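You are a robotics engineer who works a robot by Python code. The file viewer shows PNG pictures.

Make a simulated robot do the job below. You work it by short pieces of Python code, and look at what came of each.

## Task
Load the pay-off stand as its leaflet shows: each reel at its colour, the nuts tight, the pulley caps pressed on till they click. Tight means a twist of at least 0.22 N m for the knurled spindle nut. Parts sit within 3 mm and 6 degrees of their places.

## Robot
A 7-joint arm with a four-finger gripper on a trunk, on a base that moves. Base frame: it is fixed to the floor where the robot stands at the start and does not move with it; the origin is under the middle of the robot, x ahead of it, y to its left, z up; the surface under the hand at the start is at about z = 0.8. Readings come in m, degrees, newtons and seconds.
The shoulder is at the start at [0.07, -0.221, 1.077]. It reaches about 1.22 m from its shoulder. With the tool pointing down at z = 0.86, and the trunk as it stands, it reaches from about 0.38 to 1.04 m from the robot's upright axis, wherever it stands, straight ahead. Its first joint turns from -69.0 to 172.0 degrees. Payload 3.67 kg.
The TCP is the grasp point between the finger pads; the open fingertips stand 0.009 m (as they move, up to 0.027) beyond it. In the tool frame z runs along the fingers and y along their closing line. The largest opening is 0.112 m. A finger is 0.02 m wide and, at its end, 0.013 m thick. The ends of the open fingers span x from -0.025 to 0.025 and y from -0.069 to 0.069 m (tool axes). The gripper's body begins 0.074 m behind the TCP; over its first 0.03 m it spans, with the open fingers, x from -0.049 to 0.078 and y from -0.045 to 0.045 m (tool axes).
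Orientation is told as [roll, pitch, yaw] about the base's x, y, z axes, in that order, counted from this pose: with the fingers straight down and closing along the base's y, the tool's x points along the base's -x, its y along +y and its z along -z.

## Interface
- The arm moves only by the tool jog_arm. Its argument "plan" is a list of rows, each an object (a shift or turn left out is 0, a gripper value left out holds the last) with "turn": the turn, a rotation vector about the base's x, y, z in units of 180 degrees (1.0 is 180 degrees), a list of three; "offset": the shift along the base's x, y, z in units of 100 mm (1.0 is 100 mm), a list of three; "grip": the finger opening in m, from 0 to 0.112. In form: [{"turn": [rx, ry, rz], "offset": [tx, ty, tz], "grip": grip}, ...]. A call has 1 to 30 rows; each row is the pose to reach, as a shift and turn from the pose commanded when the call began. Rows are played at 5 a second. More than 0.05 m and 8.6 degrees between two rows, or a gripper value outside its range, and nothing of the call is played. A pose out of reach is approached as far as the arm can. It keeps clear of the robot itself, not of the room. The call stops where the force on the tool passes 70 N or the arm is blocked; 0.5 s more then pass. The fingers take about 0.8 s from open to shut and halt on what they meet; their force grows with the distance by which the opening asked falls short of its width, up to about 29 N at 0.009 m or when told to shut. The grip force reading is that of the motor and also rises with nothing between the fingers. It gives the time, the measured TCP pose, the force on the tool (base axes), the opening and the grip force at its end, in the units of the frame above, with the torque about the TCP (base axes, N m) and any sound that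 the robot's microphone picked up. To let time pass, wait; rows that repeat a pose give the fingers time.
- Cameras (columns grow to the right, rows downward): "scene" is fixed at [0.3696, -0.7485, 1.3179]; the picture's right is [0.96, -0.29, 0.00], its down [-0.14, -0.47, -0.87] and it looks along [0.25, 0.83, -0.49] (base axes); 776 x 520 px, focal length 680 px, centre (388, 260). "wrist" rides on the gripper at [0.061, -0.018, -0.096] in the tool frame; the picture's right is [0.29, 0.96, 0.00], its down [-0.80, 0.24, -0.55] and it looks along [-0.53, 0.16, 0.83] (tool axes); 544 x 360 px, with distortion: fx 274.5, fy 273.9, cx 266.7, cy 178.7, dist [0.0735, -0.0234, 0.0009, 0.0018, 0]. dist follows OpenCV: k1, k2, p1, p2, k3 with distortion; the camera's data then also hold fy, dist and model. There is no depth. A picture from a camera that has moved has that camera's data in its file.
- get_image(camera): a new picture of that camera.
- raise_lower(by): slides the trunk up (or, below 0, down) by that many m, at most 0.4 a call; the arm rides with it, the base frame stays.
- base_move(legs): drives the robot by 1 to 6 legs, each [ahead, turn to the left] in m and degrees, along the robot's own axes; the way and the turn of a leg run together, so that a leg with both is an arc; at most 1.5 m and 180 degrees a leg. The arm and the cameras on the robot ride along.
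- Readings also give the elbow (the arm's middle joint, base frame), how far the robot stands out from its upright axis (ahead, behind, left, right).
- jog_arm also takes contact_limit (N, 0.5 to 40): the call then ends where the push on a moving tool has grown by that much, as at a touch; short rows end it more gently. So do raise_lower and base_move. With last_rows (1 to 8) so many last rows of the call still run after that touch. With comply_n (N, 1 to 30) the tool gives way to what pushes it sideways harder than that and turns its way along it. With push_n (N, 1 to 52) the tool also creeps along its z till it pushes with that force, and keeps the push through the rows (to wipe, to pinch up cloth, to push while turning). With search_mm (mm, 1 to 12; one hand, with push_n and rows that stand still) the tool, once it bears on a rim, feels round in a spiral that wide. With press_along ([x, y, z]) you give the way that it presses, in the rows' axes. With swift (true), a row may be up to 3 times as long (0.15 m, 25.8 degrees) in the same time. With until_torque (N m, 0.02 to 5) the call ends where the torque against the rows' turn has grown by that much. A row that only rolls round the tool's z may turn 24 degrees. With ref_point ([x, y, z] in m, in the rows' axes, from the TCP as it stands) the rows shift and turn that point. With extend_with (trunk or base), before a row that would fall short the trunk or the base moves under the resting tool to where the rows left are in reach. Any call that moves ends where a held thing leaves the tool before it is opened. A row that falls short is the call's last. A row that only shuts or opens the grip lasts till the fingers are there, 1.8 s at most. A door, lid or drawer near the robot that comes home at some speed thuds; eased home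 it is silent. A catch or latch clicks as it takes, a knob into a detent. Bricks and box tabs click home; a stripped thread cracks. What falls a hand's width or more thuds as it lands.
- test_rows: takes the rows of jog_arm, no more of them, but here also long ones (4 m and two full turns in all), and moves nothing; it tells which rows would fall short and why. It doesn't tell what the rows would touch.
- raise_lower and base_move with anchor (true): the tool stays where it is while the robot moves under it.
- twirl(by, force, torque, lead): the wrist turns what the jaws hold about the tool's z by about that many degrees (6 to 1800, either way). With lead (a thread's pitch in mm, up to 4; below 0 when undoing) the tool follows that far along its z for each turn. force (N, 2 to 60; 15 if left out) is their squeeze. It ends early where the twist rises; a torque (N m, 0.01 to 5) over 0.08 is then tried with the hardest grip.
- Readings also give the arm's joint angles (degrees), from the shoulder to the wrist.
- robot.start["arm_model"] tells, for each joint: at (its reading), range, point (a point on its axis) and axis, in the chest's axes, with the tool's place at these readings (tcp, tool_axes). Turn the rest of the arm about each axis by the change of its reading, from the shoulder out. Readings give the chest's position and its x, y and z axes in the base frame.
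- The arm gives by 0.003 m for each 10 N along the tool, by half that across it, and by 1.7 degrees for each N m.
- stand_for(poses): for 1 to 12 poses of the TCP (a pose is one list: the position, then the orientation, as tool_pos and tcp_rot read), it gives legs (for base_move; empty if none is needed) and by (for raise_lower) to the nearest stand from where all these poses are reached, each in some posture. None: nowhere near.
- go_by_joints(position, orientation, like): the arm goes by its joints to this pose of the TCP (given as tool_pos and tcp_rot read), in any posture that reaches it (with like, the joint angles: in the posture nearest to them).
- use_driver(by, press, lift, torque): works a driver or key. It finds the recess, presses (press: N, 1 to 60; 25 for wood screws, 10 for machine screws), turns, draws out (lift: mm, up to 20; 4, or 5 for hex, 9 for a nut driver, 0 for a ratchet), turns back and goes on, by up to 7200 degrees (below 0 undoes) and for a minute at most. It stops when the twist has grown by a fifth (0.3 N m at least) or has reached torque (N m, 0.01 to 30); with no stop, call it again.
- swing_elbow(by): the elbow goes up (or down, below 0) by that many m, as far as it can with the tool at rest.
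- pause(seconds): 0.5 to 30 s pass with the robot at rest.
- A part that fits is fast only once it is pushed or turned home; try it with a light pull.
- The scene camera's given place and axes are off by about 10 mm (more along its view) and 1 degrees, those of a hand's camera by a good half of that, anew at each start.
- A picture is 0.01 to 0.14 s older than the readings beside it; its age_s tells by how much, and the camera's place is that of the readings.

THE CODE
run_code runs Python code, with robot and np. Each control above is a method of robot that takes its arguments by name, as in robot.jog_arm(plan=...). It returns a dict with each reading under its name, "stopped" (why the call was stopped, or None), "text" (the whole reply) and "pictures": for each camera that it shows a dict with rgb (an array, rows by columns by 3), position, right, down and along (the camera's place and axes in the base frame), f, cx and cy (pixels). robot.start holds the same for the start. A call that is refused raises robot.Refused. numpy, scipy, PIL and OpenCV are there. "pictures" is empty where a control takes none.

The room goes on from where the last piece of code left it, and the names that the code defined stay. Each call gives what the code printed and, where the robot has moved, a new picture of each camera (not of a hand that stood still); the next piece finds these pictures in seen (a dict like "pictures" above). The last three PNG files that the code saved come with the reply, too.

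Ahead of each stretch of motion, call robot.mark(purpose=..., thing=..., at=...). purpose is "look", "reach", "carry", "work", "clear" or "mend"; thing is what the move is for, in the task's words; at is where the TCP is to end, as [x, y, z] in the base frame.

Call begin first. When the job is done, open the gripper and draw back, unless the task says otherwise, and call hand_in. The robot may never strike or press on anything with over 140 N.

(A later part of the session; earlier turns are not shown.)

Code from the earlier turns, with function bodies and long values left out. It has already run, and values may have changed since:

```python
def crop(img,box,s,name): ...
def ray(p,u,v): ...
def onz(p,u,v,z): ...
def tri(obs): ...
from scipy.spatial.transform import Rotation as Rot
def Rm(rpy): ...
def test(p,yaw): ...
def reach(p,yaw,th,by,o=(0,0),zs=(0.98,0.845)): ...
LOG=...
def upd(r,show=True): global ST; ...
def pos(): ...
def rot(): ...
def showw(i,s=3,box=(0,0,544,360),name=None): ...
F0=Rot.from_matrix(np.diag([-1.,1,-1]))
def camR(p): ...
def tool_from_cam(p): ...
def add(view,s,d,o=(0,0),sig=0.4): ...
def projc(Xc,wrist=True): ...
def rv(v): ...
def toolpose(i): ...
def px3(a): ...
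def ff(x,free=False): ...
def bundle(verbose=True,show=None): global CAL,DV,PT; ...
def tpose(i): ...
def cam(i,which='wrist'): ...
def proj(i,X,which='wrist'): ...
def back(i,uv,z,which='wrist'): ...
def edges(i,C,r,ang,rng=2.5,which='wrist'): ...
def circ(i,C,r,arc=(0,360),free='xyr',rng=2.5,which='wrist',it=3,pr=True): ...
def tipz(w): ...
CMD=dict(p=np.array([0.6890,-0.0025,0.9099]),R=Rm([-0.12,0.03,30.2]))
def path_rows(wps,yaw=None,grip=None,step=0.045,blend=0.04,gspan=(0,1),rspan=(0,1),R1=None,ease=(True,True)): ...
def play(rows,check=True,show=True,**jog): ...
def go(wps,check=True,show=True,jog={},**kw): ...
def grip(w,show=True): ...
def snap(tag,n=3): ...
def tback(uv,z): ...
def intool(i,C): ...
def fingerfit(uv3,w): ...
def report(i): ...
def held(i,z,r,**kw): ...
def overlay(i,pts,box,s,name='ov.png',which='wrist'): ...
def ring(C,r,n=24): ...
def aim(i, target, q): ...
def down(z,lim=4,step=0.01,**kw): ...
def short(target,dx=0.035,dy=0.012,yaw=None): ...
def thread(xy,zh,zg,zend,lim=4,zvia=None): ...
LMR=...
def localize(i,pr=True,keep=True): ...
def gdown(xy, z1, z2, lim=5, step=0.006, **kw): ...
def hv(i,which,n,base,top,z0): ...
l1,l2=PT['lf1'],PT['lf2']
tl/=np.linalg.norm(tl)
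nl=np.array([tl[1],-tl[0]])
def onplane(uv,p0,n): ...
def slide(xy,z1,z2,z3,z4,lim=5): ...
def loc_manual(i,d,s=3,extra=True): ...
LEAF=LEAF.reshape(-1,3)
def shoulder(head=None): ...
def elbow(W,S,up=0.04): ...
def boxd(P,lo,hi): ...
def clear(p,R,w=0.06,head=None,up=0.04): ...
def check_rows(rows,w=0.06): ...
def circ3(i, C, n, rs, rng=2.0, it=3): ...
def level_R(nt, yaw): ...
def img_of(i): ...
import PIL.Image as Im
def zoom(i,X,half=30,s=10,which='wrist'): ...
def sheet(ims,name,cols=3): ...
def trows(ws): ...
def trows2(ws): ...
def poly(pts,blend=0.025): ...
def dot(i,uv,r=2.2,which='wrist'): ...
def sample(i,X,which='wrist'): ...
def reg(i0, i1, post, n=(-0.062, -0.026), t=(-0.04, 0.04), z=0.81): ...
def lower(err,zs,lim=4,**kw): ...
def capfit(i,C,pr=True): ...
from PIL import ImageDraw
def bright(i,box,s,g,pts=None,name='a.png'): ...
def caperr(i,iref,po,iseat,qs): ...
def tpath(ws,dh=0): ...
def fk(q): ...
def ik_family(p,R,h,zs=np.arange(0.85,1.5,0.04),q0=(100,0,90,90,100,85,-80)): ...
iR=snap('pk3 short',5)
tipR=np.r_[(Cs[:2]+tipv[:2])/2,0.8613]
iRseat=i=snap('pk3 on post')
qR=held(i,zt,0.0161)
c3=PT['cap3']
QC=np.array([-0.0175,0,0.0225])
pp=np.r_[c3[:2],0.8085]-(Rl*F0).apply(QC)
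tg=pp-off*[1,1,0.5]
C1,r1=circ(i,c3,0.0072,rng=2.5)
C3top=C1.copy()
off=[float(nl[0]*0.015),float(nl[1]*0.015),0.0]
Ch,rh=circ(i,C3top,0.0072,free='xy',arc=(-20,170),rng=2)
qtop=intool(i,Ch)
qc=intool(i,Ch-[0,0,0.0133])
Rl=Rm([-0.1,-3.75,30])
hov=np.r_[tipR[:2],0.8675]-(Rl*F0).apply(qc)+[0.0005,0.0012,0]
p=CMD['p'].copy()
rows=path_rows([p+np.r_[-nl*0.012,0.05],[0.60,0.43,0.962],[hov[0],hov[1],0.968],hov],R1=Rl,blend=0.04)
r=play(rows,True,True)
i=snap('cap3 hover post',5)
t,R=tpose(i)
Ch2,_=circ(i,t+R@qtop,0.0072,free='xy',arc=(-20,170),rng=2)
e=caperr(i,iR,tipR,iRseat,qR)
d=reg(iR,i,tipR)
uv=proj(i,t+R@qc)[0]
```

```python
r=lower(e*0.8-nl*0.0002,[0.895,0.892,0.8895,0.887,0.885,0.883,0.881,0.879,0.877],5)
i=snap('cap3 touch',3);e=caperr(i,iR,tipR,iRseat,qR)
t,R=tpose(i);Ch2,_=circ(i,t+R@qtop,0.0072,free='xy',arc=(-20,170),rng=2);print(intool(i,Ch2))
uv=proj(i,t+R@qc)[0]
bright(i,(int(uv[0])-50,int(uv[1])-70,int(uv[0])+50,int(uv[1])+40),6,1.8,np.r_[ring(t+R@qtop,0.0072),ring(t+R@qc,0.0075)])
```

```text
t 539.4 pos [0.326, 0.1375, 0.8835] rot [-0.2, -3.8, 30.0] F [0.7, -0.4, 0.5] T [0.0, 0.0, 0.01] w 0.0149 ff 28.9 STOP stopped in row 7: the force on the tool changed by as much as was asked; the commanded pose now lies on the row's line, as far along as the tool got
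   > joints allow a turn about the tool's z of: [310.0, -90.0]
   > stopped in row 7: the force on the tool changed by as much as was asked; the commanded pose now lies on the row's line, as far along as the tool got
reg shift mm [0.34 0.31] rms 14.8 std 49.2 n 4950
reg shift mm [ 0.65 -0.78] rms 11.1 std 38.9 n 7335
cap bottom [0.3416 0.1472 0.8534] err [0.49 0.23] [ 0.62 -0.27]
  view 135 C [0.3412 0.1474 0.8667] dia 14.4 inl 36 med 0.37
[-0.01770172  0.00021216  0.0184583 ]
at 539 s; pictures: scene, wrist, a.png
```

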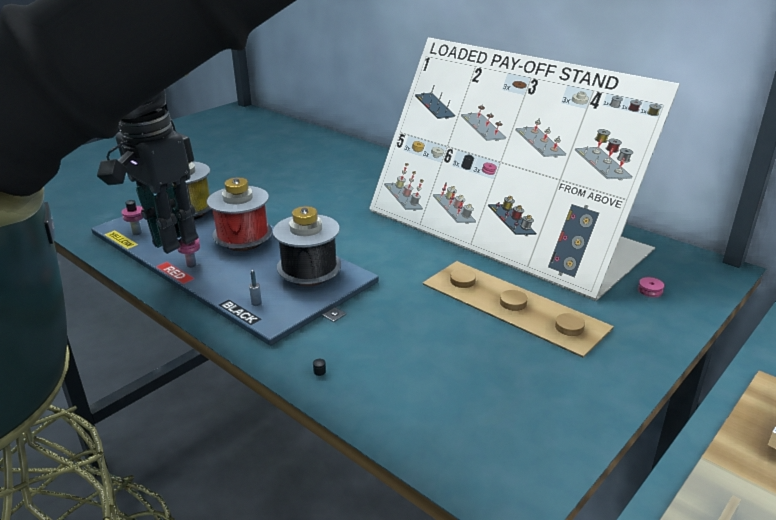

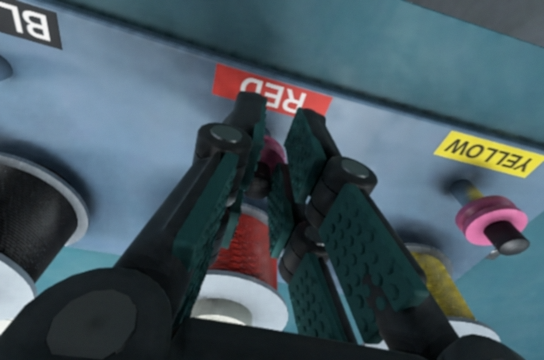

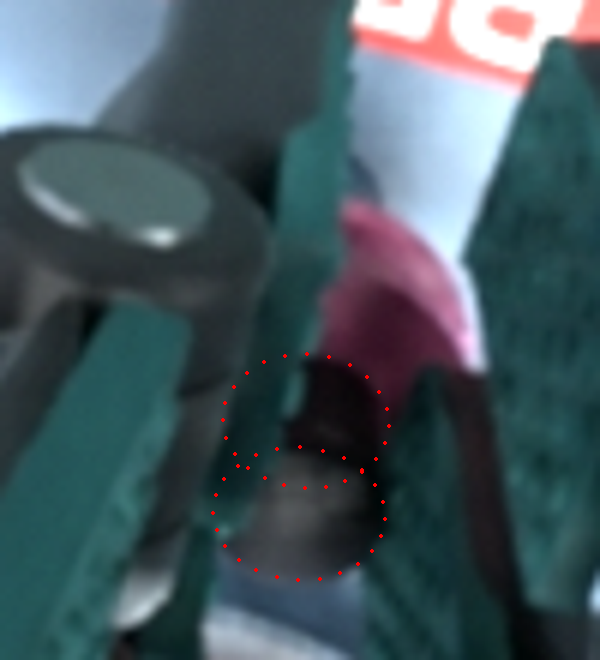

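```python
robot.mark(purpose='work',thing='pulley cap',at=[float(CMD['p'][0]),float(CMD['p'][1]),0.881])
rows=[dict(offset=[0.001,0.0,-0.012*k]) for k in range(1,10)]
r=upd(robot.jog_arm(plan=rows,contact_limit=20))
i=snap('cap3 press',3);t,R=tpose(i);print(t,(t+R@qc).round(4))
if 'snap' in r['text'] or 'click' in r['text']:
    F=np.array(r['force']);off=[float(F[0]*0.001),float(F[1]*0.001),0.018]
    r=upd(robot.jog_arm(plan=[dict(offset=[o/2 for o in off]),dict(offset=off),dict(offset=off),dict(offset=off)]))
    i=snap('cap3 pull',3);t,R=tpose(i);print(t)
Ch2,_=circ(i,t+R@qtop,0.0072,free='xy',arc=(-20,170),rng=2);print(intool(i,Ch2))
uv=proj(i,t+R@qc)[0]
bright(i,(int(uv[0])-50,int(uv[1])-70,int(uv[0])+50,int(uv[1])+40),6,1.8,np.r_[ring(t+R@qtop,0.0072),ring(t+R@qc,0.0075)])
```

```text
t 541.5 pos [0.3253, 0.1388, 0.8814] rot [-0.1, -4.1, 30.2] F [-0.5, -0.6, 0.5] T [0.02, -0.08, 0.01] w 0.0149 ff 28.7 STOP stopped in row 8: the force on the tool changed by as much as was asked; the commanded pose now lies on the row's line, as far along as the tool got
   > joints allow a turn about the tool's z of: [310.0, -90.0]
   > heard: snap
   > stopped in row 8: the force on the tool changed by as much as was asked; the commanded pose now lies on the row's line, as far along as the tool got
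[0.32536415 0.13876072 0.88200685] [0.342  0.1484 0.8516]
t 542.4 pos [0.3254, 0.1388, 0.8815] rot [-0.1, -3.9, 30.2] F [-1.1, -0.2, -3.4] T [-0.01, -0.01, 0.03] w 0.0149 ff 28.9  
   > mean force: [-0.48, 0.54, -2.66]
   > joints allow a turn about the tool's z of: [310.0, -90.0]
[0.32536762 0.13927058 0.88172959]
  view 137 C [0.3419 0.1492 0.8645] dia 14.4 inl 39 med 0.24
[-0.01805998  0.00029104  0.01848228]
at 542 s; pictures: scene, wrist, a.png
```

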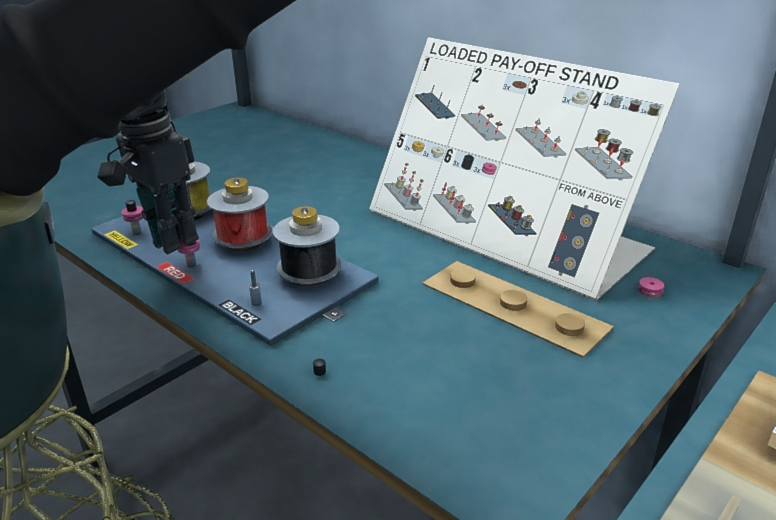

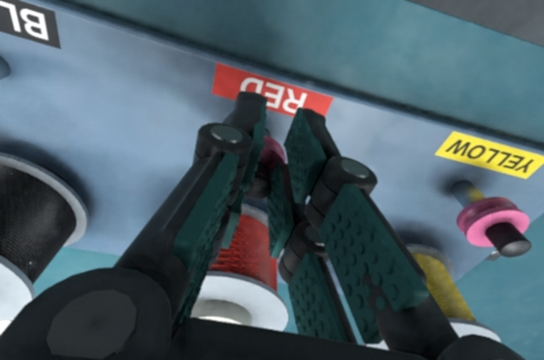

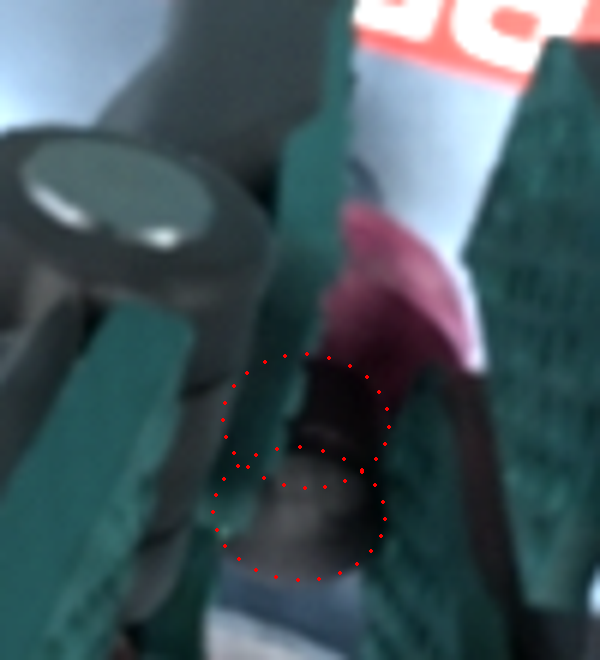

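```python
def handview(i,s=4):
    t,R=tpose(i);c=t+R@[0,0,-0.10];uv=proj(i,c,'scene')[0];b=(int(uv[0])-75,int(uv[1])-110,int(uv[0])+75,int(uv[1])+110)
    im=np.clip(LOG[i]['scene']['rgb'].astype(float)*1.7,0,255).astype(np.uint8)
    I=Im.fromarray(im).crop(b).resize((150*s,220*s),Im.BICUBIC);D=ImageDraw.Draw(I)
    def line(a,bb,col):
        u=(proj(i,np.array([t+R@a,t+R@bb]),'scene')-b[:2]+0.5)*s;D.line([tuple(u[0]),tuple(u[1])],fill=col)
    for z in (-0.074,-0.104,-0.15):
        cs=[[-0.049,-0.045,z],[0.049,-0.045,z],[0.049,0.045,z],[-0.049,0.045,z]]
        for k in range(4): line(np.array(cs[k]),np.array(cs[(k+1)%4]),'red' if k%2==0 else 'yellow')
    line(np.array([0,0,0.027]),np.array([0,0,-0.25]),'lime')
    return I
sheet([handview(101),handview(110),handview(102)],'a.png',3)
sheet([handview(129),handview(111),handview(93)],'b.png',3)
print(LEAF.shape,((LEAF-l1)[:,:2]@nl).max(),((LEAF-l1)[:,:2]@tl).min(),LEAF[:,2].min(),LEAF[:,2].max())
print('pk1 t,n',(PT['pk1']-l1)[:2]@tl,(PT['pk1']-l1)[:2]@nl)
```

```text
(5185, 3) 0.14700000000000013 -0.42145072503411557 0.8030503027612839 1.0660000000000003
pk1 t,n -0.46497185450023815 0.07443385213506255
at 542 s; pictures: a.png, b.png
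```

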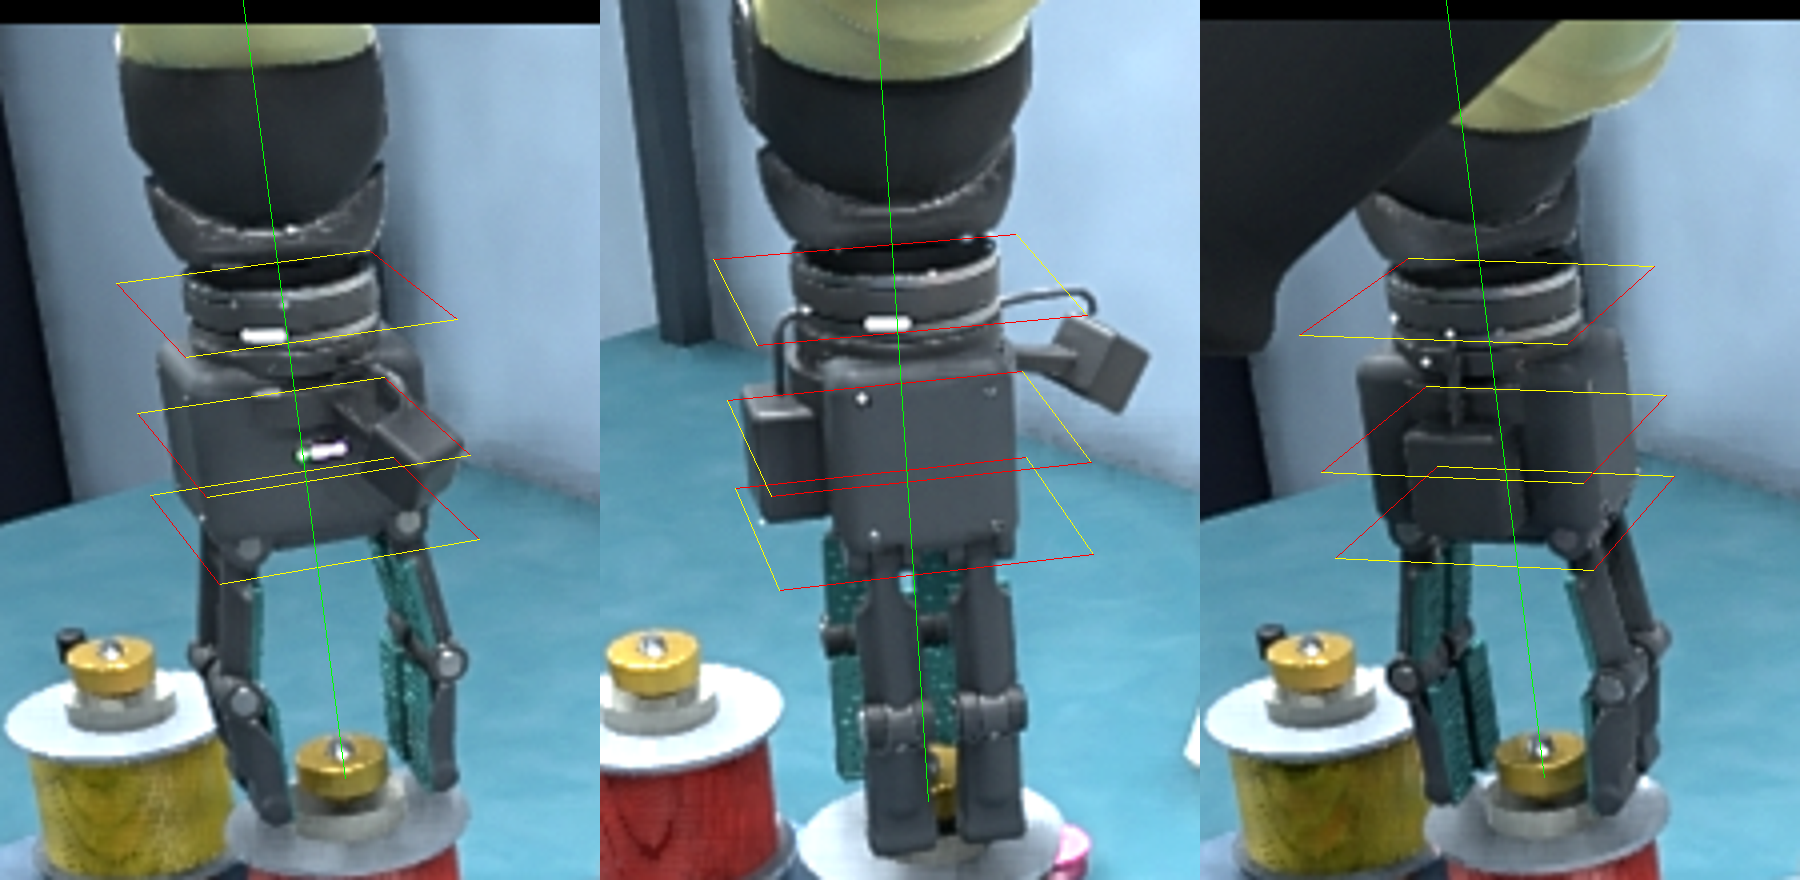

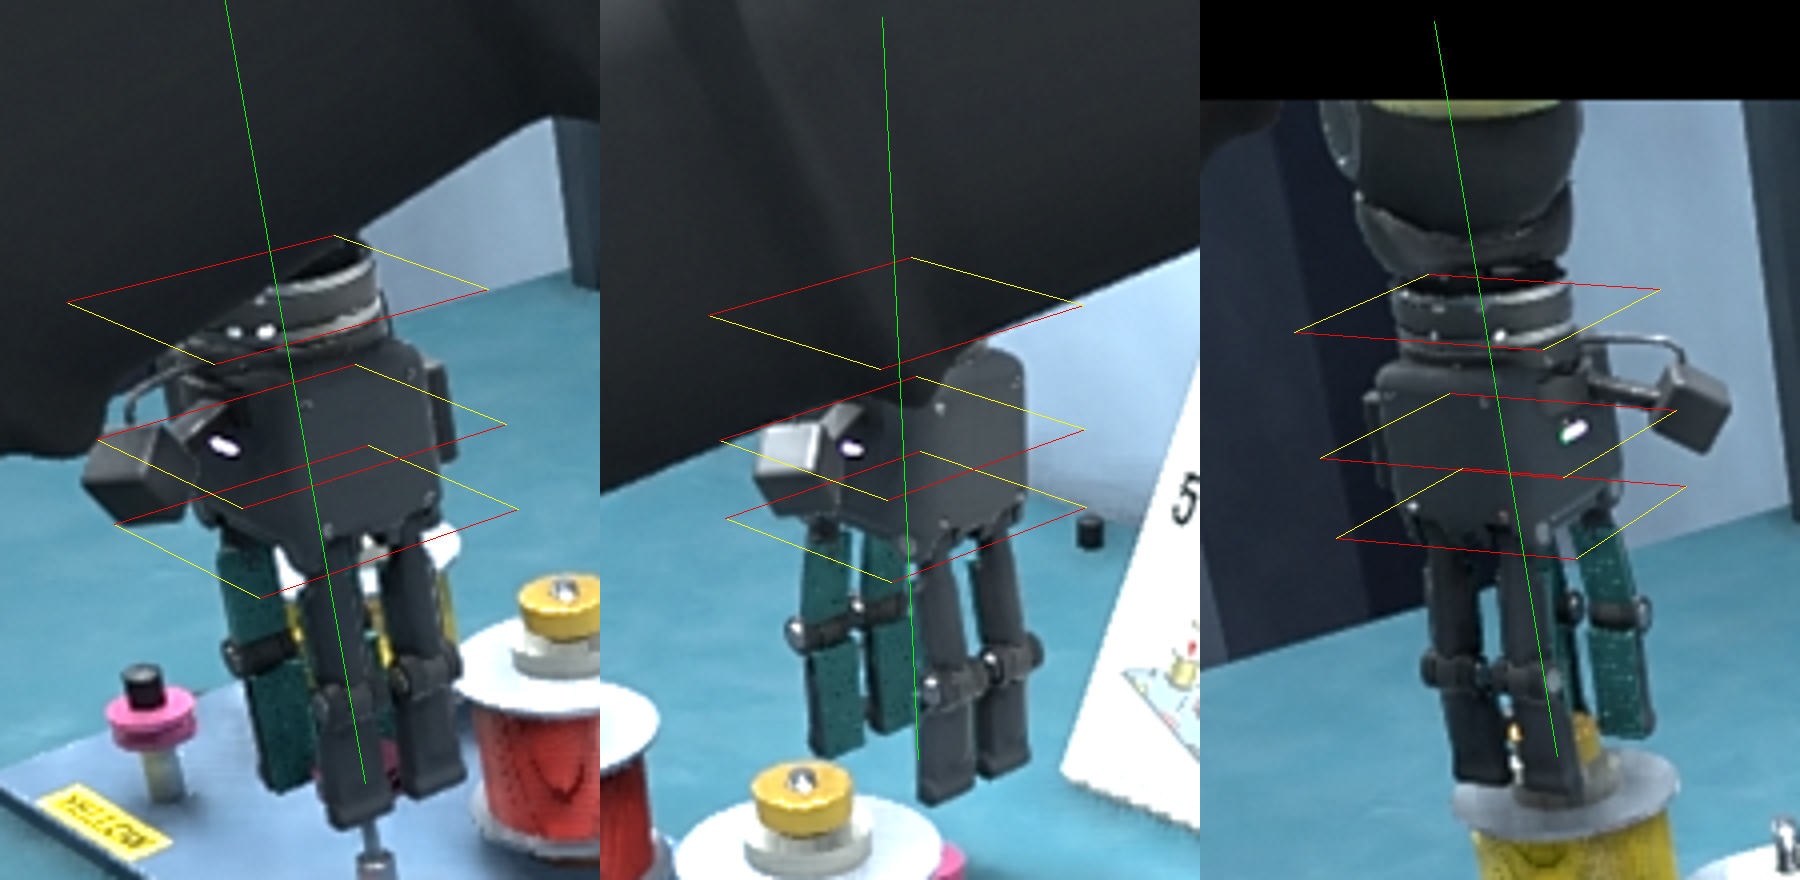

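```python
def clear2(p,R,w):
    Rt=(R*F0).as_matrix();Q=(LEAF-p)@Rt;k=max(w/2+0.019,0.033)
    bx={'body':([-0.031,-0.039,-0.137],[0.031,0.039,-0.072]),'box':([-0.05,-0.022,-0.118],[-0.03,0.022,-0.074]),'cam':([0.03,-0.04,-0.128],[0.086,0.005,-0.082]),'knuckle':([-0.028,-k,-0.072],[0.028,k,-0.005]),'tip':([-0.025,-w/2-0.015,-0.005],[0.025,w/2+0.015,0.027])}
    out={n:boxd(Q,*b) for n,b in bx.items()}
    for n,r_,z0,z1 in [('neck',0.035,-0.175,-0.137),('wrist',0.047,-0.27,-0.175)]:
        out[n]=np.hypot(np.clip(np.hypot(Q[:,0],Q[:,1])-r_,0,None),np.clip(np.maximum(z0-Q[:,2],Q[:,2]-z1),0,None)).min()
    n=min(out,key=out.get);return n,round(out[n],4),clear(p,R,w)['arm']
def tn(t_,n_,z): return np.r_[l1[:2]+tl*t_+nl*n_,z]
CMD['p']=np.array([0.3260,0.1400,0.8830]);CMD['R']=Rm([-0.1,-3.75,30])
U31=Rm([0,0,31]);p=CMD['p'].copy()
hov=tn(-0.482,0.066,0.885)
rows=path_rows([[p[0],p[1],0.965],[0.55,0.02,0.965],tn(-0.49,-0.04,0.93),hov],R1=U31,grip=0.048,gspan=(0.15,1),rspan=(0.08,0.5),blend=0.05)
for x in rows:
    pq=CMD['p']+np.array(x['offset'])/10;Rq=Rot.from_rotvec(np.array(x['turn'])*180,degrees=True)*CMD['R'];print(pq.round(3),clear2(pq,Rq,0.048))
for z,tt in [(0.87,-0.478),(0.855,-0.474),(0.84,-0.470),(0.828,-0.468),(0.828,-0.465)]: print(z,tt,clear2(tn(tt,0.0744,z),U31,0.048))
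print(robot.test_rows(plan=rows+[dict(offset=[float(v) for v in (tn(-0.468,0.0744,0.826)-p)*10],turn=rows[-1]['turn'])])['text'])
for o in ik_family(tn(-0.468,0.0744,0.828),U31,7): print(o)
```

```text
[0.326 0.14  0.901] ('tip', np.float64(0.3167), np.float64(0.342))
[0.328 0.139 0.933] ('tip', np.float64(0.3245), np.float64(0.357))
[0.354 0.125 0.963] ('tip', np.float64(0.321), np.float64(0.392))
[0.392 0.105 0.965] ('tip', np.float64(0.3015), np.float64(0.412))
[0.431 0.084 0.965] ('tip', np.float64(0.2814), np.float64(0.39))
[0.469 0.063 0.965] ('tip', np.float64(0.262), np.float64(0.369))
[0.508 0.043 0.965] ('tip', np.float64(0.2427), np.float64(0.348))
[0.546 0.021 0.964] ('tip', np.float64(0.2234), np.float64(0.327))
[ 0.583 -0.001  0.961] ('tip', np.float64(0.2045), np.float64(0.306))
[ 0.62  -0.025  0.957] ('tip', np.float64(0.1858), np.float64(0.286))
[ 0.657 -0.048  0.953] ('tip', np.float64(0.1669), np.float64(0.267))
[ 0.694 -0.072  0.949] ('tip', np.float64(0.148), np.float64(0.248))
[ 0.73  -0.095  0.945] ('tip', np.float64(0.1291), np.float64(0.229))
[ 0.767 -0.119  0.941] ('tip', np.float64(0.1103), np.float64(0.21))
[ 0.804 -0.142  0.936] ('tip', np.float64(0.0914), np.float64(0.192))
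[ 0.842 -0.163  0.931] ('tip', np.float64(0.0698), np.float64(0.174))
[ 0.883 -0.161  0.918] ('tip', np.float64(0.0409), np.float64(0.144))
[ 0.917 -0.14   0.901] ('knuckle', np.float64(0.0206), np.float64(0.103))
[ 0.938 -0.125  0.89 ] ('knuckle', np.float64(0.0185), np.float64(0.077))
[ 0.948 -0.118  0.885] ('knuckle', np.float64(0.0175), np.float64(0.066))
0.87 -0.478 ('knuckle', np.float64(0.0135), np.float64(0.052))
0.855 -0.474 ('knuckle', np.float64(0.0095), np.float64(0.043))
0.84 -0.47 ('knuckle', np.float64(0.0055), np.float64(0.035))
0.828 -0.468 ('knuckle', np.float64(0.0035), np.float64(0.029))
0.828 -0.465 ('knuckle', np.float64(0.0005), np.float64(0.027))
every row is in reach
(np.float64(0.93), [69.0, 28.0, 126.0, 70.0, 63.0, 106.0, -171.0], [0.57, -0.37, 0.93])
(np.float64(0.97), [75.0, 31.0, 115.0, 70.0, 72.0, 101.0, -169.0], [0.57, -0.39, 0.97])
(np.float64(1.01), [80.0, 33.0, 104.0, 70.0, 79.0, 96.0, -168.0], [0.58, -0.4, 1.01])
(np.float64(1.05), [86.0, 33.0, 93.0, 70.0, 87.0, 90.0, -167.0], [0.58, -0.41, 1.05])
(np.float64(1.09), [92.0, 33.0, 83.0, 70.0, 94.0, 85.0, -167.0], [0.58, -0.41, 1.09])
(np.float64(1.13), [98.0, 32.0, 72.0, 70.0, 101.0, 80.0, -168.0], [0.58, -0.4, 1.13])
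(np.float64(1.17), [104.0, 30.0, 61.0, 70.0, 109.0, 74.0, -169.0], [0.58, -0.39, 1.17])
(np.float64(1.21), [109.0, 27.0, 50.0, 70.0, 118.0, 68.0, -172.0], [0.58, -0.36, 1.21])
at 542 s; pictures: scene, wrist
```

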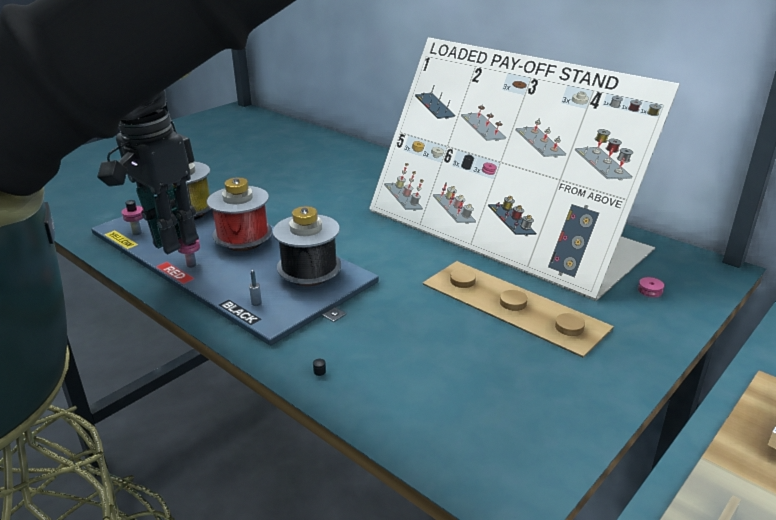

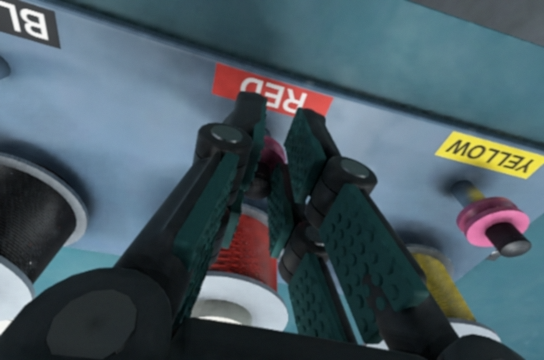

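```python
U29=Rm([0,0,29.5])
rows=path_rows([[p[0],p[1],0.965],[0.55,0.02,0.965],tn(-0.49,-0.04,0.93),hov],R1=U29,grip=0.046,gspan=(0.15,1),rspan=(0.08,0.5),blend=0.05)
robot.mark(purpose='clear',thing='pulley cap',at=[p[0],p[1],0.96])
r=grip(0.03)
i=snap('cap3 released',3)
bright(i,(195,100,325,230),5,1.8,None,'b.png')
robot.mark(purpose='reach',thing='pulley',at=[float(v) for v in tn(-0.468,0.0744,0.828)])
r=play(rows,True,True);print(r['text'])
i=snap('pk1 hover',5);pk=PT['pk1']
C,rr=circ(i,pk,0.0161,rng=3.5)
C2,rr2=circ(i,C,0.0032,rng=1.6)
print(intool(i,C2),(C2-l1)[:2]@tl,(C2-l1)[:2]@nl)
edge=np.array([tn(-0.4215,n_,0.803+n_/0.147*0.263) for n_ in np.arange(0,0.147,0.005)]);foot=np.array([tn(-0.4215,n_,0.802) for n_ in np.arange(0,0.147,0.005)])
o,Rc=cam(i);edge=edge[((edge-o)@Rc)[:,2]>0.03];
bright(i,(0,0,544,360),2,1.3,np.r_[ring(C,rr),edge[:14],foot])
```

```text
t 543.0 pos [0.3262, 0.1372, 0.8836] rot [-0.1, -3.9, 30.2] F [0.1, -0.1, -0.4] T [0.01, -0.02, 0.02] w 0.0295 ff 0.0  
   > mean force: [-0.38, 0.34, -1.2]
   > joints allow a turn about the tool's z of: [310.0, -90.0]
   read-cmd mm [ 0.2 -2.8  0.6]
t 547.5 pos [0.9467, -0.1207, 0.8837] rot [0.2, 0.0, 29.7] F [0.1, 0.2, -0.3] T [-0.02, -0.02, 0.0] w 0.0457 ff 0.1  
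   > joints allow a turn about the tool's z of: [360.0, 0.0]
   read-cmd mm [-1.4 -3.  -1.3]
time: 547.5
tool_pos: [0.9467, -0.1207, 0.8837]
tcp_rot: [0.2, 0.0, 29.7]
force: [0.1, 0.2, -0.3]
torque: [-0.02, -0.02, 0.0]
gripper_width: 0.0457
finger_force: 0.1
joint angles: [104.6, 32.3, 66.6, 70.9, 107.2, 79.9, -168.4]
elbow: [0.5667, -0.4057, 1.1802]
joints allow a turn about the tool's z of: [360.0, 0.0]
trunk travel left (down, up): [-0.528, 0.312]
robot x, y, heading: [-0.0029, -0.0011, 7.0]
stands out: [0.986, 0.28, 0.3, 0.567]
chest position: [0.0, 0.0, 1.0796]
chest axes: [[0.993, 0.118, -0.0003], [-0.118, 0.993, 0.0004], [0.0004, -0.0004, 1.0]]
  view 139 C [ 0.9461 -0.0983  0.8107] dia 32.19 inl 66 med 0.1
  view 139 C [ 0.946  -0.0984  0.8107] dia 6.46 inl 72 med 0.01
[-0.00947613  0.01902465  0.07411949] -0.46440089995837686 0.0742154015296483
at 547 s; pictures: scene, wrist, b.png, a.png
```

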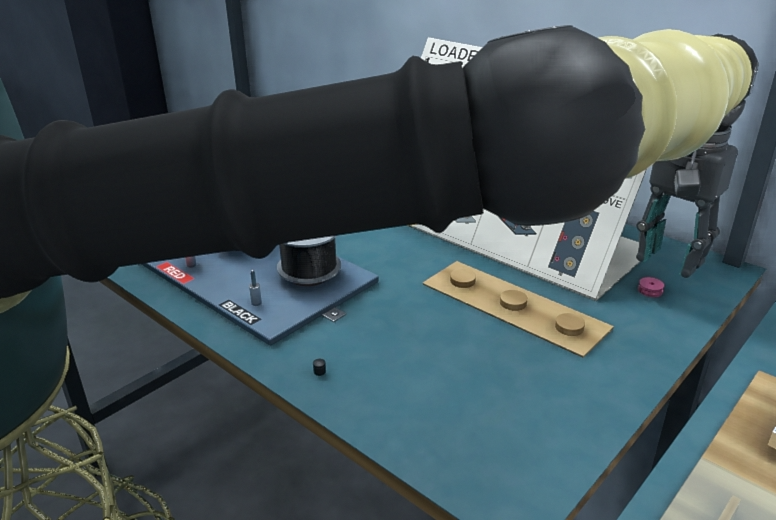

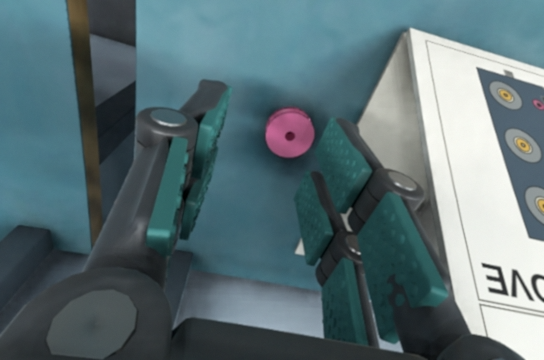

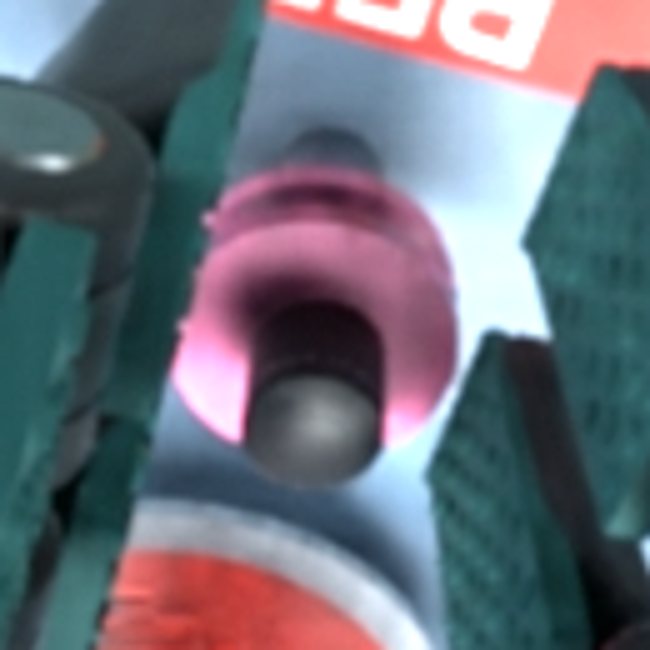

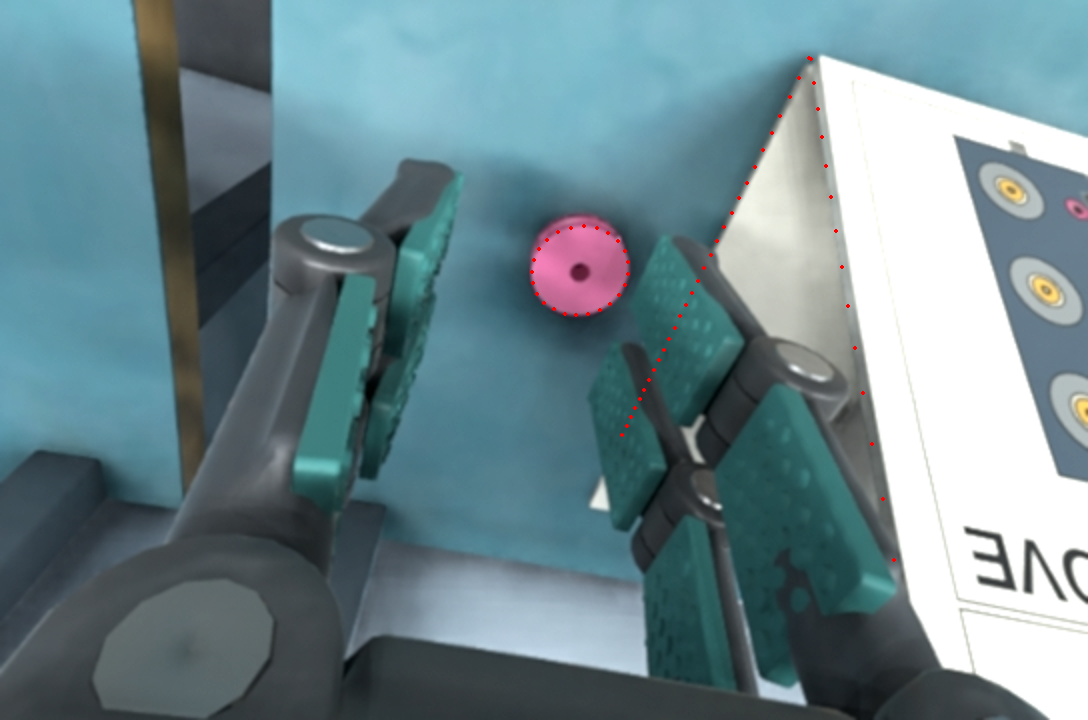

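```python
PT['pk1'][:2]=(C[:2]+C2[:2])/2;pk=PT['pk1']
t,R=tpose(i);off=t-CMD['p'];print('pose-cmd',(off*1e3).round(2))
tk,nk=(pk-l1)[:2]@tl,(pk-l1)[:2]@nl
w1=tn(tk-0.0045,nk,0.846)-off;w2=tn(tk-0.0028,nk,0.8285)-off
r=go([w1],step=0.016,ease=(True,False))
i=snap('pk1 mid');C2,rr2=circ(i,pk,0.0032,rng=2.5);q=intool(i,C2);print(q,tpose(i)[0])
assert 0.002<q[1]<0.0065
w2=CMD['p']+np.r_[tl*(q[1]-0.0028)+nl*(-q[0]),0];w2[2]=0.8285-(tpose(i)[0][2]-CMD['p'][2])
r=go([w2],step=0.008,ease=(False,False),jog=dict(contact_limit=3))
assert not r['stopped']
r=grip(0.0)
LMR.pop('pk1',None)
i=snap('pk1 held')
t,R=tpose(i);zt=t[2]-pk[2];print(t,zt)
q=held(i,zt,0.0032,rng=2.5);q2=held(i,zt,0.0161)
bright(i,(0,0,544,360),2,1.3,np.r_[ring(t+R@q,0.0032),ring(t+R@q2,0.0161),ring(t+R@q2-[0,0,0.0113],0.0161)])
```

```text
pose-cmd [-0.69 -2.13 -0.3 ]
t 548.7 pos [0.9473, -0.1012, 0.8448] rot [0.1, -0.1, 29.6] F [0.5, 0.2, 0.4] T [0.06, -0.02, -0.01] w 0.0457 ff 0.0  
   > joints allow a turn about the tool's z of: [360.0, 0.0]
   read-cmd mm [-1.8 -1.1 -1.5]
  view 140 C [ 0.9461 -0.098   0.8107] dia 6.63 inl 71 med 0.11
[3.50269452e-05 4.08603792e-03 3.48691339e-02] [ 0.94820963 -0.10160125  0.84551331]
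t 549.7 pos [0.947, -0.1009, 0.8294] rot [0.2, -0.1, 29.7] F [0.4, 0.2, -0.8] T [-0.03, 0.04, -0.02] w 0.0457 ff 0.0  
   > joints allow a turn about the tool's z of: [360.0, 0.0]
   read-cmd mm [-1.4 -1.9  0.1]
t 550.9 pos [0.9474, -0.1008, 0.8288] rot [0.2, -0.1, 29.6] F [1.1, 0.3, -0.3] T [0.03, -0.03, 0.01] w 0.0291 ff 28.5  
   > mean force: [-0.05, 0.09, -0.19]
   > joints allow a turn about the tool's z of: [360.0, 0.0]
   read-cmd mm [-1.  -1.8 -0.5]
[ 0.94791439 -0.10072147  0.82910662] 0.01845579470720604
held [-0.41 -0.13 18.46] dia 6.55
held [-0.44 -0.06 18.46] dia 32.17
at 551 s; pictures: scene, wrist, a.png
```

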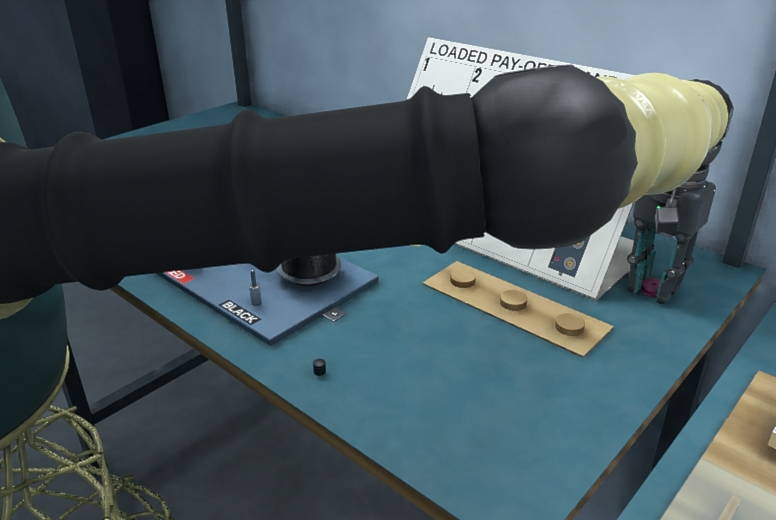

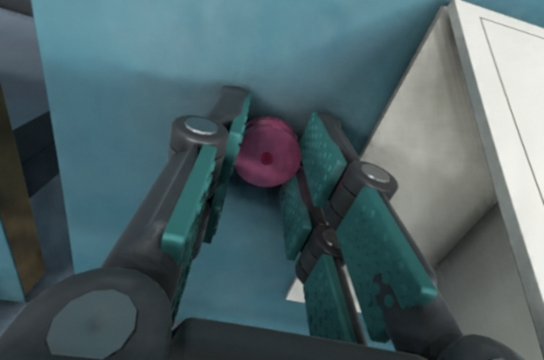

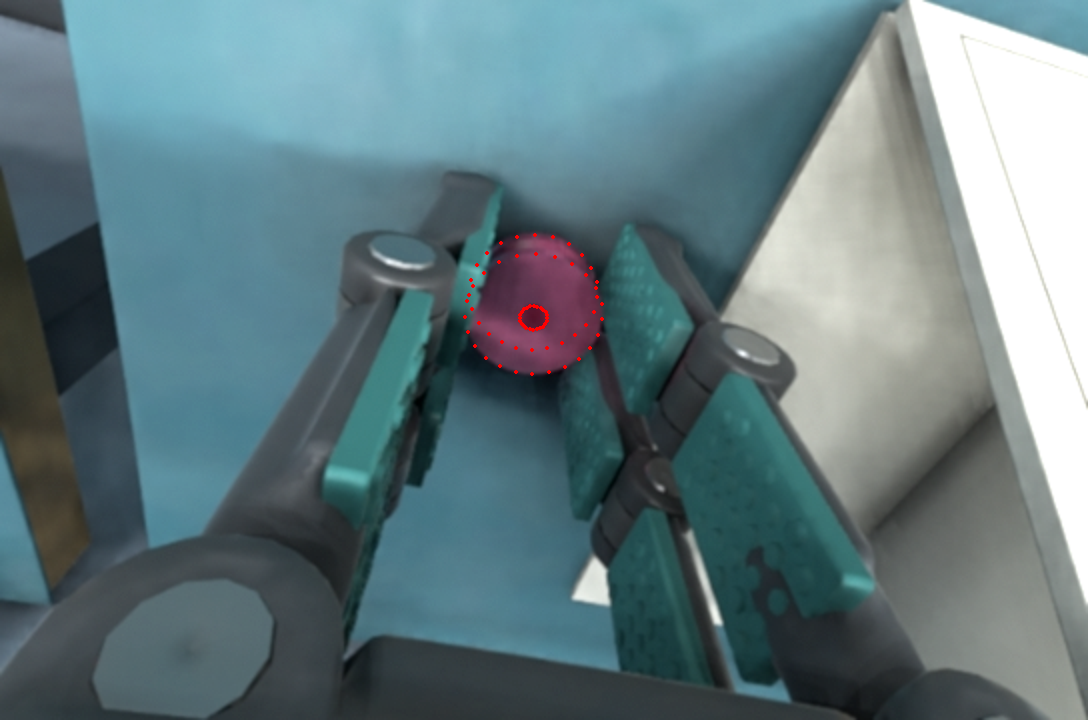

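```python
po=PT['pB'].copy()
robot.mark(purpose='carry',thing='pulley',at=[po[0],po[1],0.869])
s=short(po,0.014,0.004,30);p=CMD['p'].copy()
rows=path_rows([p+np.r_[-tl*0.016-nl*0.006,0.04],tn(-0.49,-0.04,0.925),[0.58,-0.05,0.96],[s[0],s[1],0.96],[s[0],s[1],0.924]],yaw=29.5,blend=0.04)
for x in rows:
    pq=CMD['p']+np.array(x['offset'])/10;Rq=Rot.from_rotvec(np.array(x['turn'])*180,degrees=True)*CMD['R'];print(pq.round(3),clear2(pq,Rq,0.03))
r=play(rows,True,True)
iB=i=snap('pk1 short',5)
q=held(i,zt,0.0032,rng=2);q2=held(i,zt,0.0161)
u0=proj(iB,po)[0];u=dot(iB,u0,2.2);tipv=back(iB,u[None],0.8613)[0];print(u0,u,tipv)
Cs,rs=circ(iB,np.r_[tipv[:2],0.8388],0.0065,arc=(120,300),rng=2.5)
uv=u0
overlay(iB,np.r_[ring(tipv,0.001),ring(np.r_[tipv[:2],0.8388],0.0065)],(int(uv[0])-30,int(uv[1])-45,int(uv[0])+30,int(uv[1])+15),12)
```

```text
[ 0.949 -0.106  0.845] ('body', np.float64(0.0118), np.float64(0.039))
[ 0.941 -0.121  0.872] ('body', np.float64(0.0218), np.float64(0.066))
[ 0.911 -0.144  0.894] ('knuckle', np.float64(0.0312), np.float64(0.106))
[ 0.879 -0.165  0.913] ('tip', np.float64(0.0495), np.float64(0.146))
[ 0.839 -0.168  0.927] ('tip', np.float64(0.0737), np.float64(0.177))
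[ 0.799 -0.151  0.933] ('tip', np.float64(0.0963), np.float64(0.197))
[ 0.76  -0.133  0.938] ('tip', np.float64(0.1199), np.float64(0.221))
[ 0.72  -0.114  0.943] ('tip', np.float64(0.1435), np.float64(0.244))
[ 0.681 -0.096  0.947] ('tip', np.float64(0.1672), np.float64(0.268))
[ 0.642 -0.078  0.952] ('tip', np.float64(0.1908), np.float64(0.292))
[ 0.602 -0.06   0.957] ('tip', np.float64(0.2144), np.float64(0.315))
[ 0.563 -0.041  0.96 ] ('tip', np.float64(0.2365), np.float64(0.337))
[ 0.524 -0.022  0.96 ] ('tip', np.float64(0.2571), np.float64(0.358))
[ 0.485 -0.003  0.96 ] ('tip', np.float64(0.2776), np.float64(0.378))
[0.446 0.017 0.959] ('tip', np.float64(0.2977), np.float64(0.398))
[0.433 0.023 0.937] ('tip', np.float64(0.2965), np.float64(0.394))
[0.433 0.023 0.924] ('tip', np.float64(0.2921), np.float64(0.388))
t 554.8 pos [0.4316, 0.0207, 0.9246] rot [-0.1, 0.1, 29.6] F [0.2, -0.2, -0.7] T [-0.01, 0.03, 0.02] w 0.0291 ff 28.3  
   > joints allow a turn about the tool's z of: [330.0, -70.0]
   read-cmd mm [-1.1 -2.8  0.6]
held [-0.47 -0.11 18.45] dia 6.55
held [-0.52 -0.13 18.45] dia 32.26
[281.349261   106.35800254] [280.21982596 105.92215286] [0.41886328 0.01930629 0.8613    ]
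  view 142 C [0.4191 0.0192 0.8388] dia 13.19 inl 72 med 0.09
at 555 s; pictures: scene, wrist, ov.png
```

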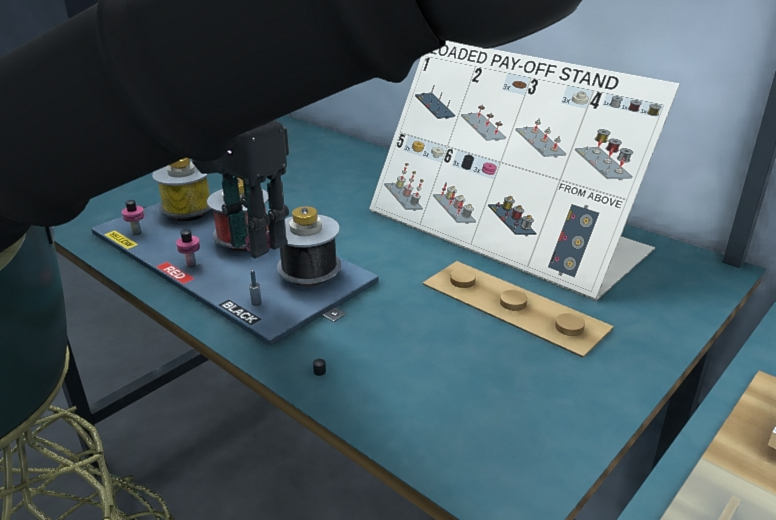

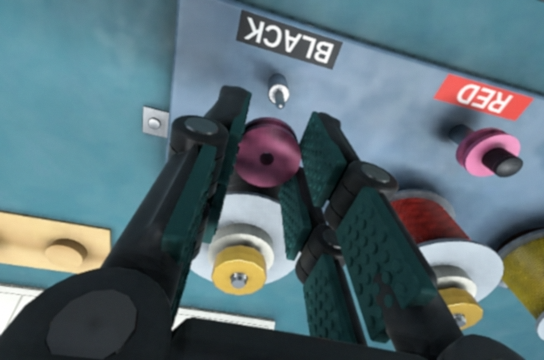

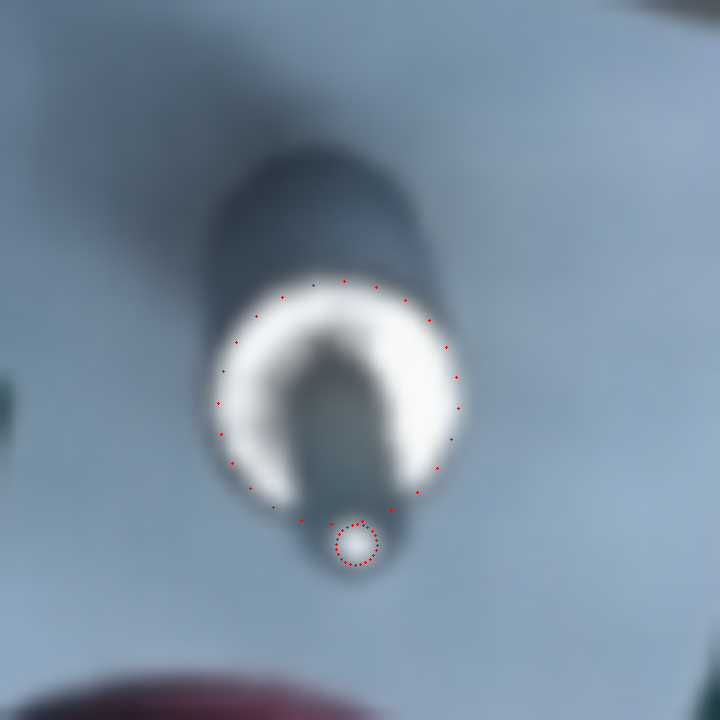

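```python
tipB=np.r_[(Cs[:2]+tipv[:2])/2,0.8613]
qn=np.array([-0.0005,-0.00012,zt+0.0113])
xy=aim(iB,tipB,qn);print(xy)
r=go([[xy[0],xy[1],0.908],[xy[0],xy[1],0.8965]],step=0.02,blend=0.01)
i=snap('pk1 hover post')
d=reg(iB,i,tipB)
t,R=tpose(i);ax=t+R@qn;err=tipB[:2]+d-ax[:2];print('axis',ax.round(4),'err mm',(err*1e3).round(2))
assert np.linalg.norm(err)<0.002
r=lower(err*0.8,[0.893,0.889,0.885,0.880,0.875,0.871,0.868,0.866,0.864],4)
iBseat=i=snap('pk1 on post');t,R=tpose(i);print(t,'pulley top',t[2]-zt)
qB=held(i,zt,0.0161)
crop(img_of(i),(190,80,350,220),5,'c.png')
```

```text
[0.41991009 0.02188894]
t 555.9 pos [0.4182, 0.019, 0.8967] rot [0.0, 0.2, 29.7] F [0.2, 0.7, -0.1] T [0.04, 0.01, 0.01] w 0.0291 ff 28.6  
   > joints allow a turn about the tool's z of: [330.0, -70.0]
   read-cmd mm [-1.7 -2.9  0.2]
reg shift mm [-0.26 -0.  ] rms 7.4 std 44.2 n 5488
axis [0.4196 0.0194 0.8672] err mm [-0.84 -0.14]
t 558.2 pos [0.4188, 0.0196, 0.8687] rot [-0.1, 0.1, 29.7] F [0.0, 0.9, 0.7] T [0.0, 0.04, 0.01] w 0.0291 ff 28.7 STOP stopped in row 9: the force on the tool changed by as much as was asked; the commanded pose now lies on the row's line, as far along as the tool got
   > joints allow a turn about the tool's z of: [330.0, -70.0]
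   > stopped in row 9: the force on the tool changed by as much as was asked; the commanded pose now lies on the row's line, as far along as the tool got
[0.41914615 0.01962738 0.86912338] pulley top 0.8506675825484501
held [-0.3  -0.07 18.46] dia 31.96
at 558 s; pictures: scene, wrist, c.png
```

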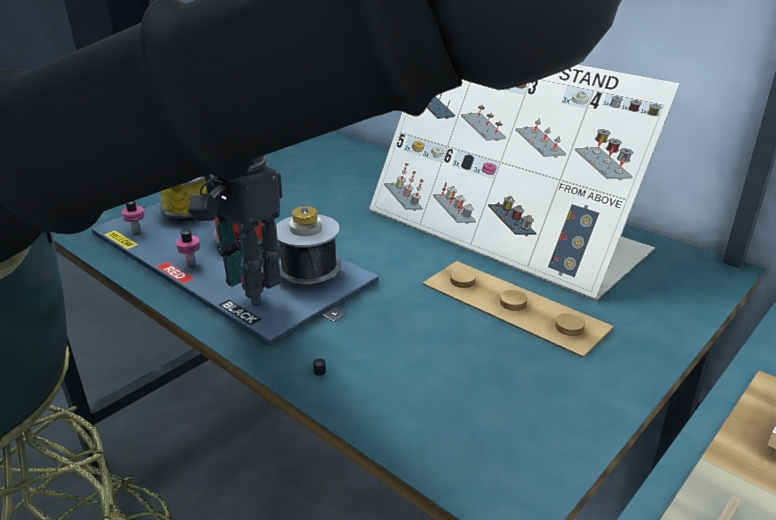

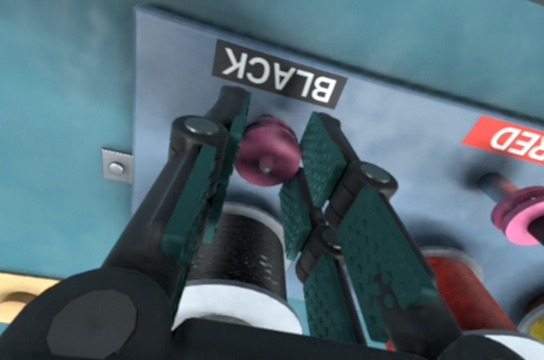

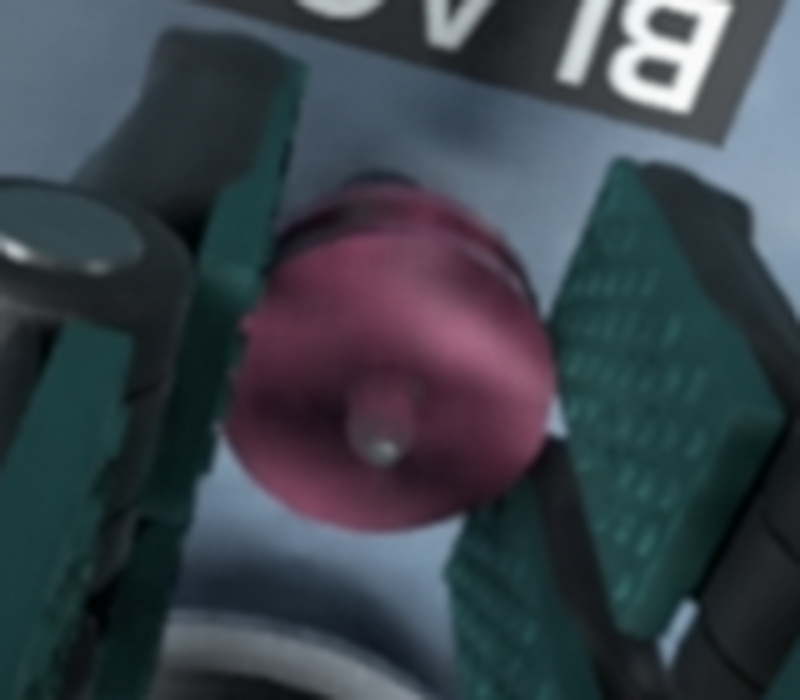

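```python
cp=PT['cap1'];p=CMD['p'].copy()
rows=path_rows([[p[0],p[1],0.915],[0.458,-0.05,0.915],[cp[0]+0.004,cp[1]+0.003,0.905],[cp[0]+0.004,cp[1]+0.003,0.876]],yaw=29.5,grip=0.034,gspan=(0.45,1),blend=0.025,step=0.04)
for x in rows: print((CMD['p']+np.array(x['offset'])/10).round(3))
tx=robot.test_rows(plan=rows+[dict(offset=[float(v) for v in (np.r_[cp[:2],0.827]-p)*10])])['text'];print(tx)
assert tx.startswith('every')
robot.mark(purpose='clear',thing='pulley',at=[p[0],p[1],0.915])
r=grip(0.046)
robot.mark(purpose='reach',thing='pulley cap',at=[cp[0],cp[1],0.829])
r=play(rows,False,True)
i=snap('cap1 hover',5)
C1,r1=circ(i,np.r_[cp[:2],0.8128],0.0072,rng=2.5)
C1,r1=circ(i,C1,0.0072,rng=1.5)
uv=proj(i,C1)[0];print(intool(i,C1))
bright(i,(int(uv[0])-20,int(uv[1])-25,int(uv[0])+20,int(uv[1])+16),18,2.0,np.r_[ring(C1,r1),ring(C1-[0,0,0.0133],0.0075)])
```

```text
[0.419 0.022 0.883]
[0.422 0.016 0.909]
[ 0.439 -0.014  0.915]
[ 0.455 -0.046  0.914]
[ 0.465 -0.081  0.911]
[ 0.473 -0.115  0.905]
[ 0.476 -0.127  0.887]
[ 0.476 -0.127  0.876]
every row is in reach
t 558.8 pos [0.419, 0.0192, 0.8684] rot [0.0, 0.1, 29.7] F [0.3, -0.9, -0.1] T [0.02, 0.01, 0.0] w 0.046 ff 0.0  
   > mean force: [-0.24, 0.46, 0.09]
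   > joints allow a turn about the tool's z of: [330.0, -70.0]
   read-cmd mm [-0.2 -2.6 -0.4]
t 561.0 pos [0.4753, -0.1297, 0.8766] rot [0.0, 0.0, 29.6] F [0.6, 0.0, -0.5] T [-0.03, 0.01, 0.03] w 0.0338 ff 0.0  
   > joints allow a turn about the tool's z of: [290.0, -50.0]
   read-cmd mm [-0.5 -2.6  0.6]
  view 145 C [ 0.4723 -0.1304  0.8128] dia 14.41 inl 53 med 0.18
  view 145 C [ 0.4723 -0.1304  0.8128] dia 14.4 inl 53 med 0.19
[0.00320909 0.00051678 0.06393832]
at 561 s; pictures: scene, wrist, a.png
```

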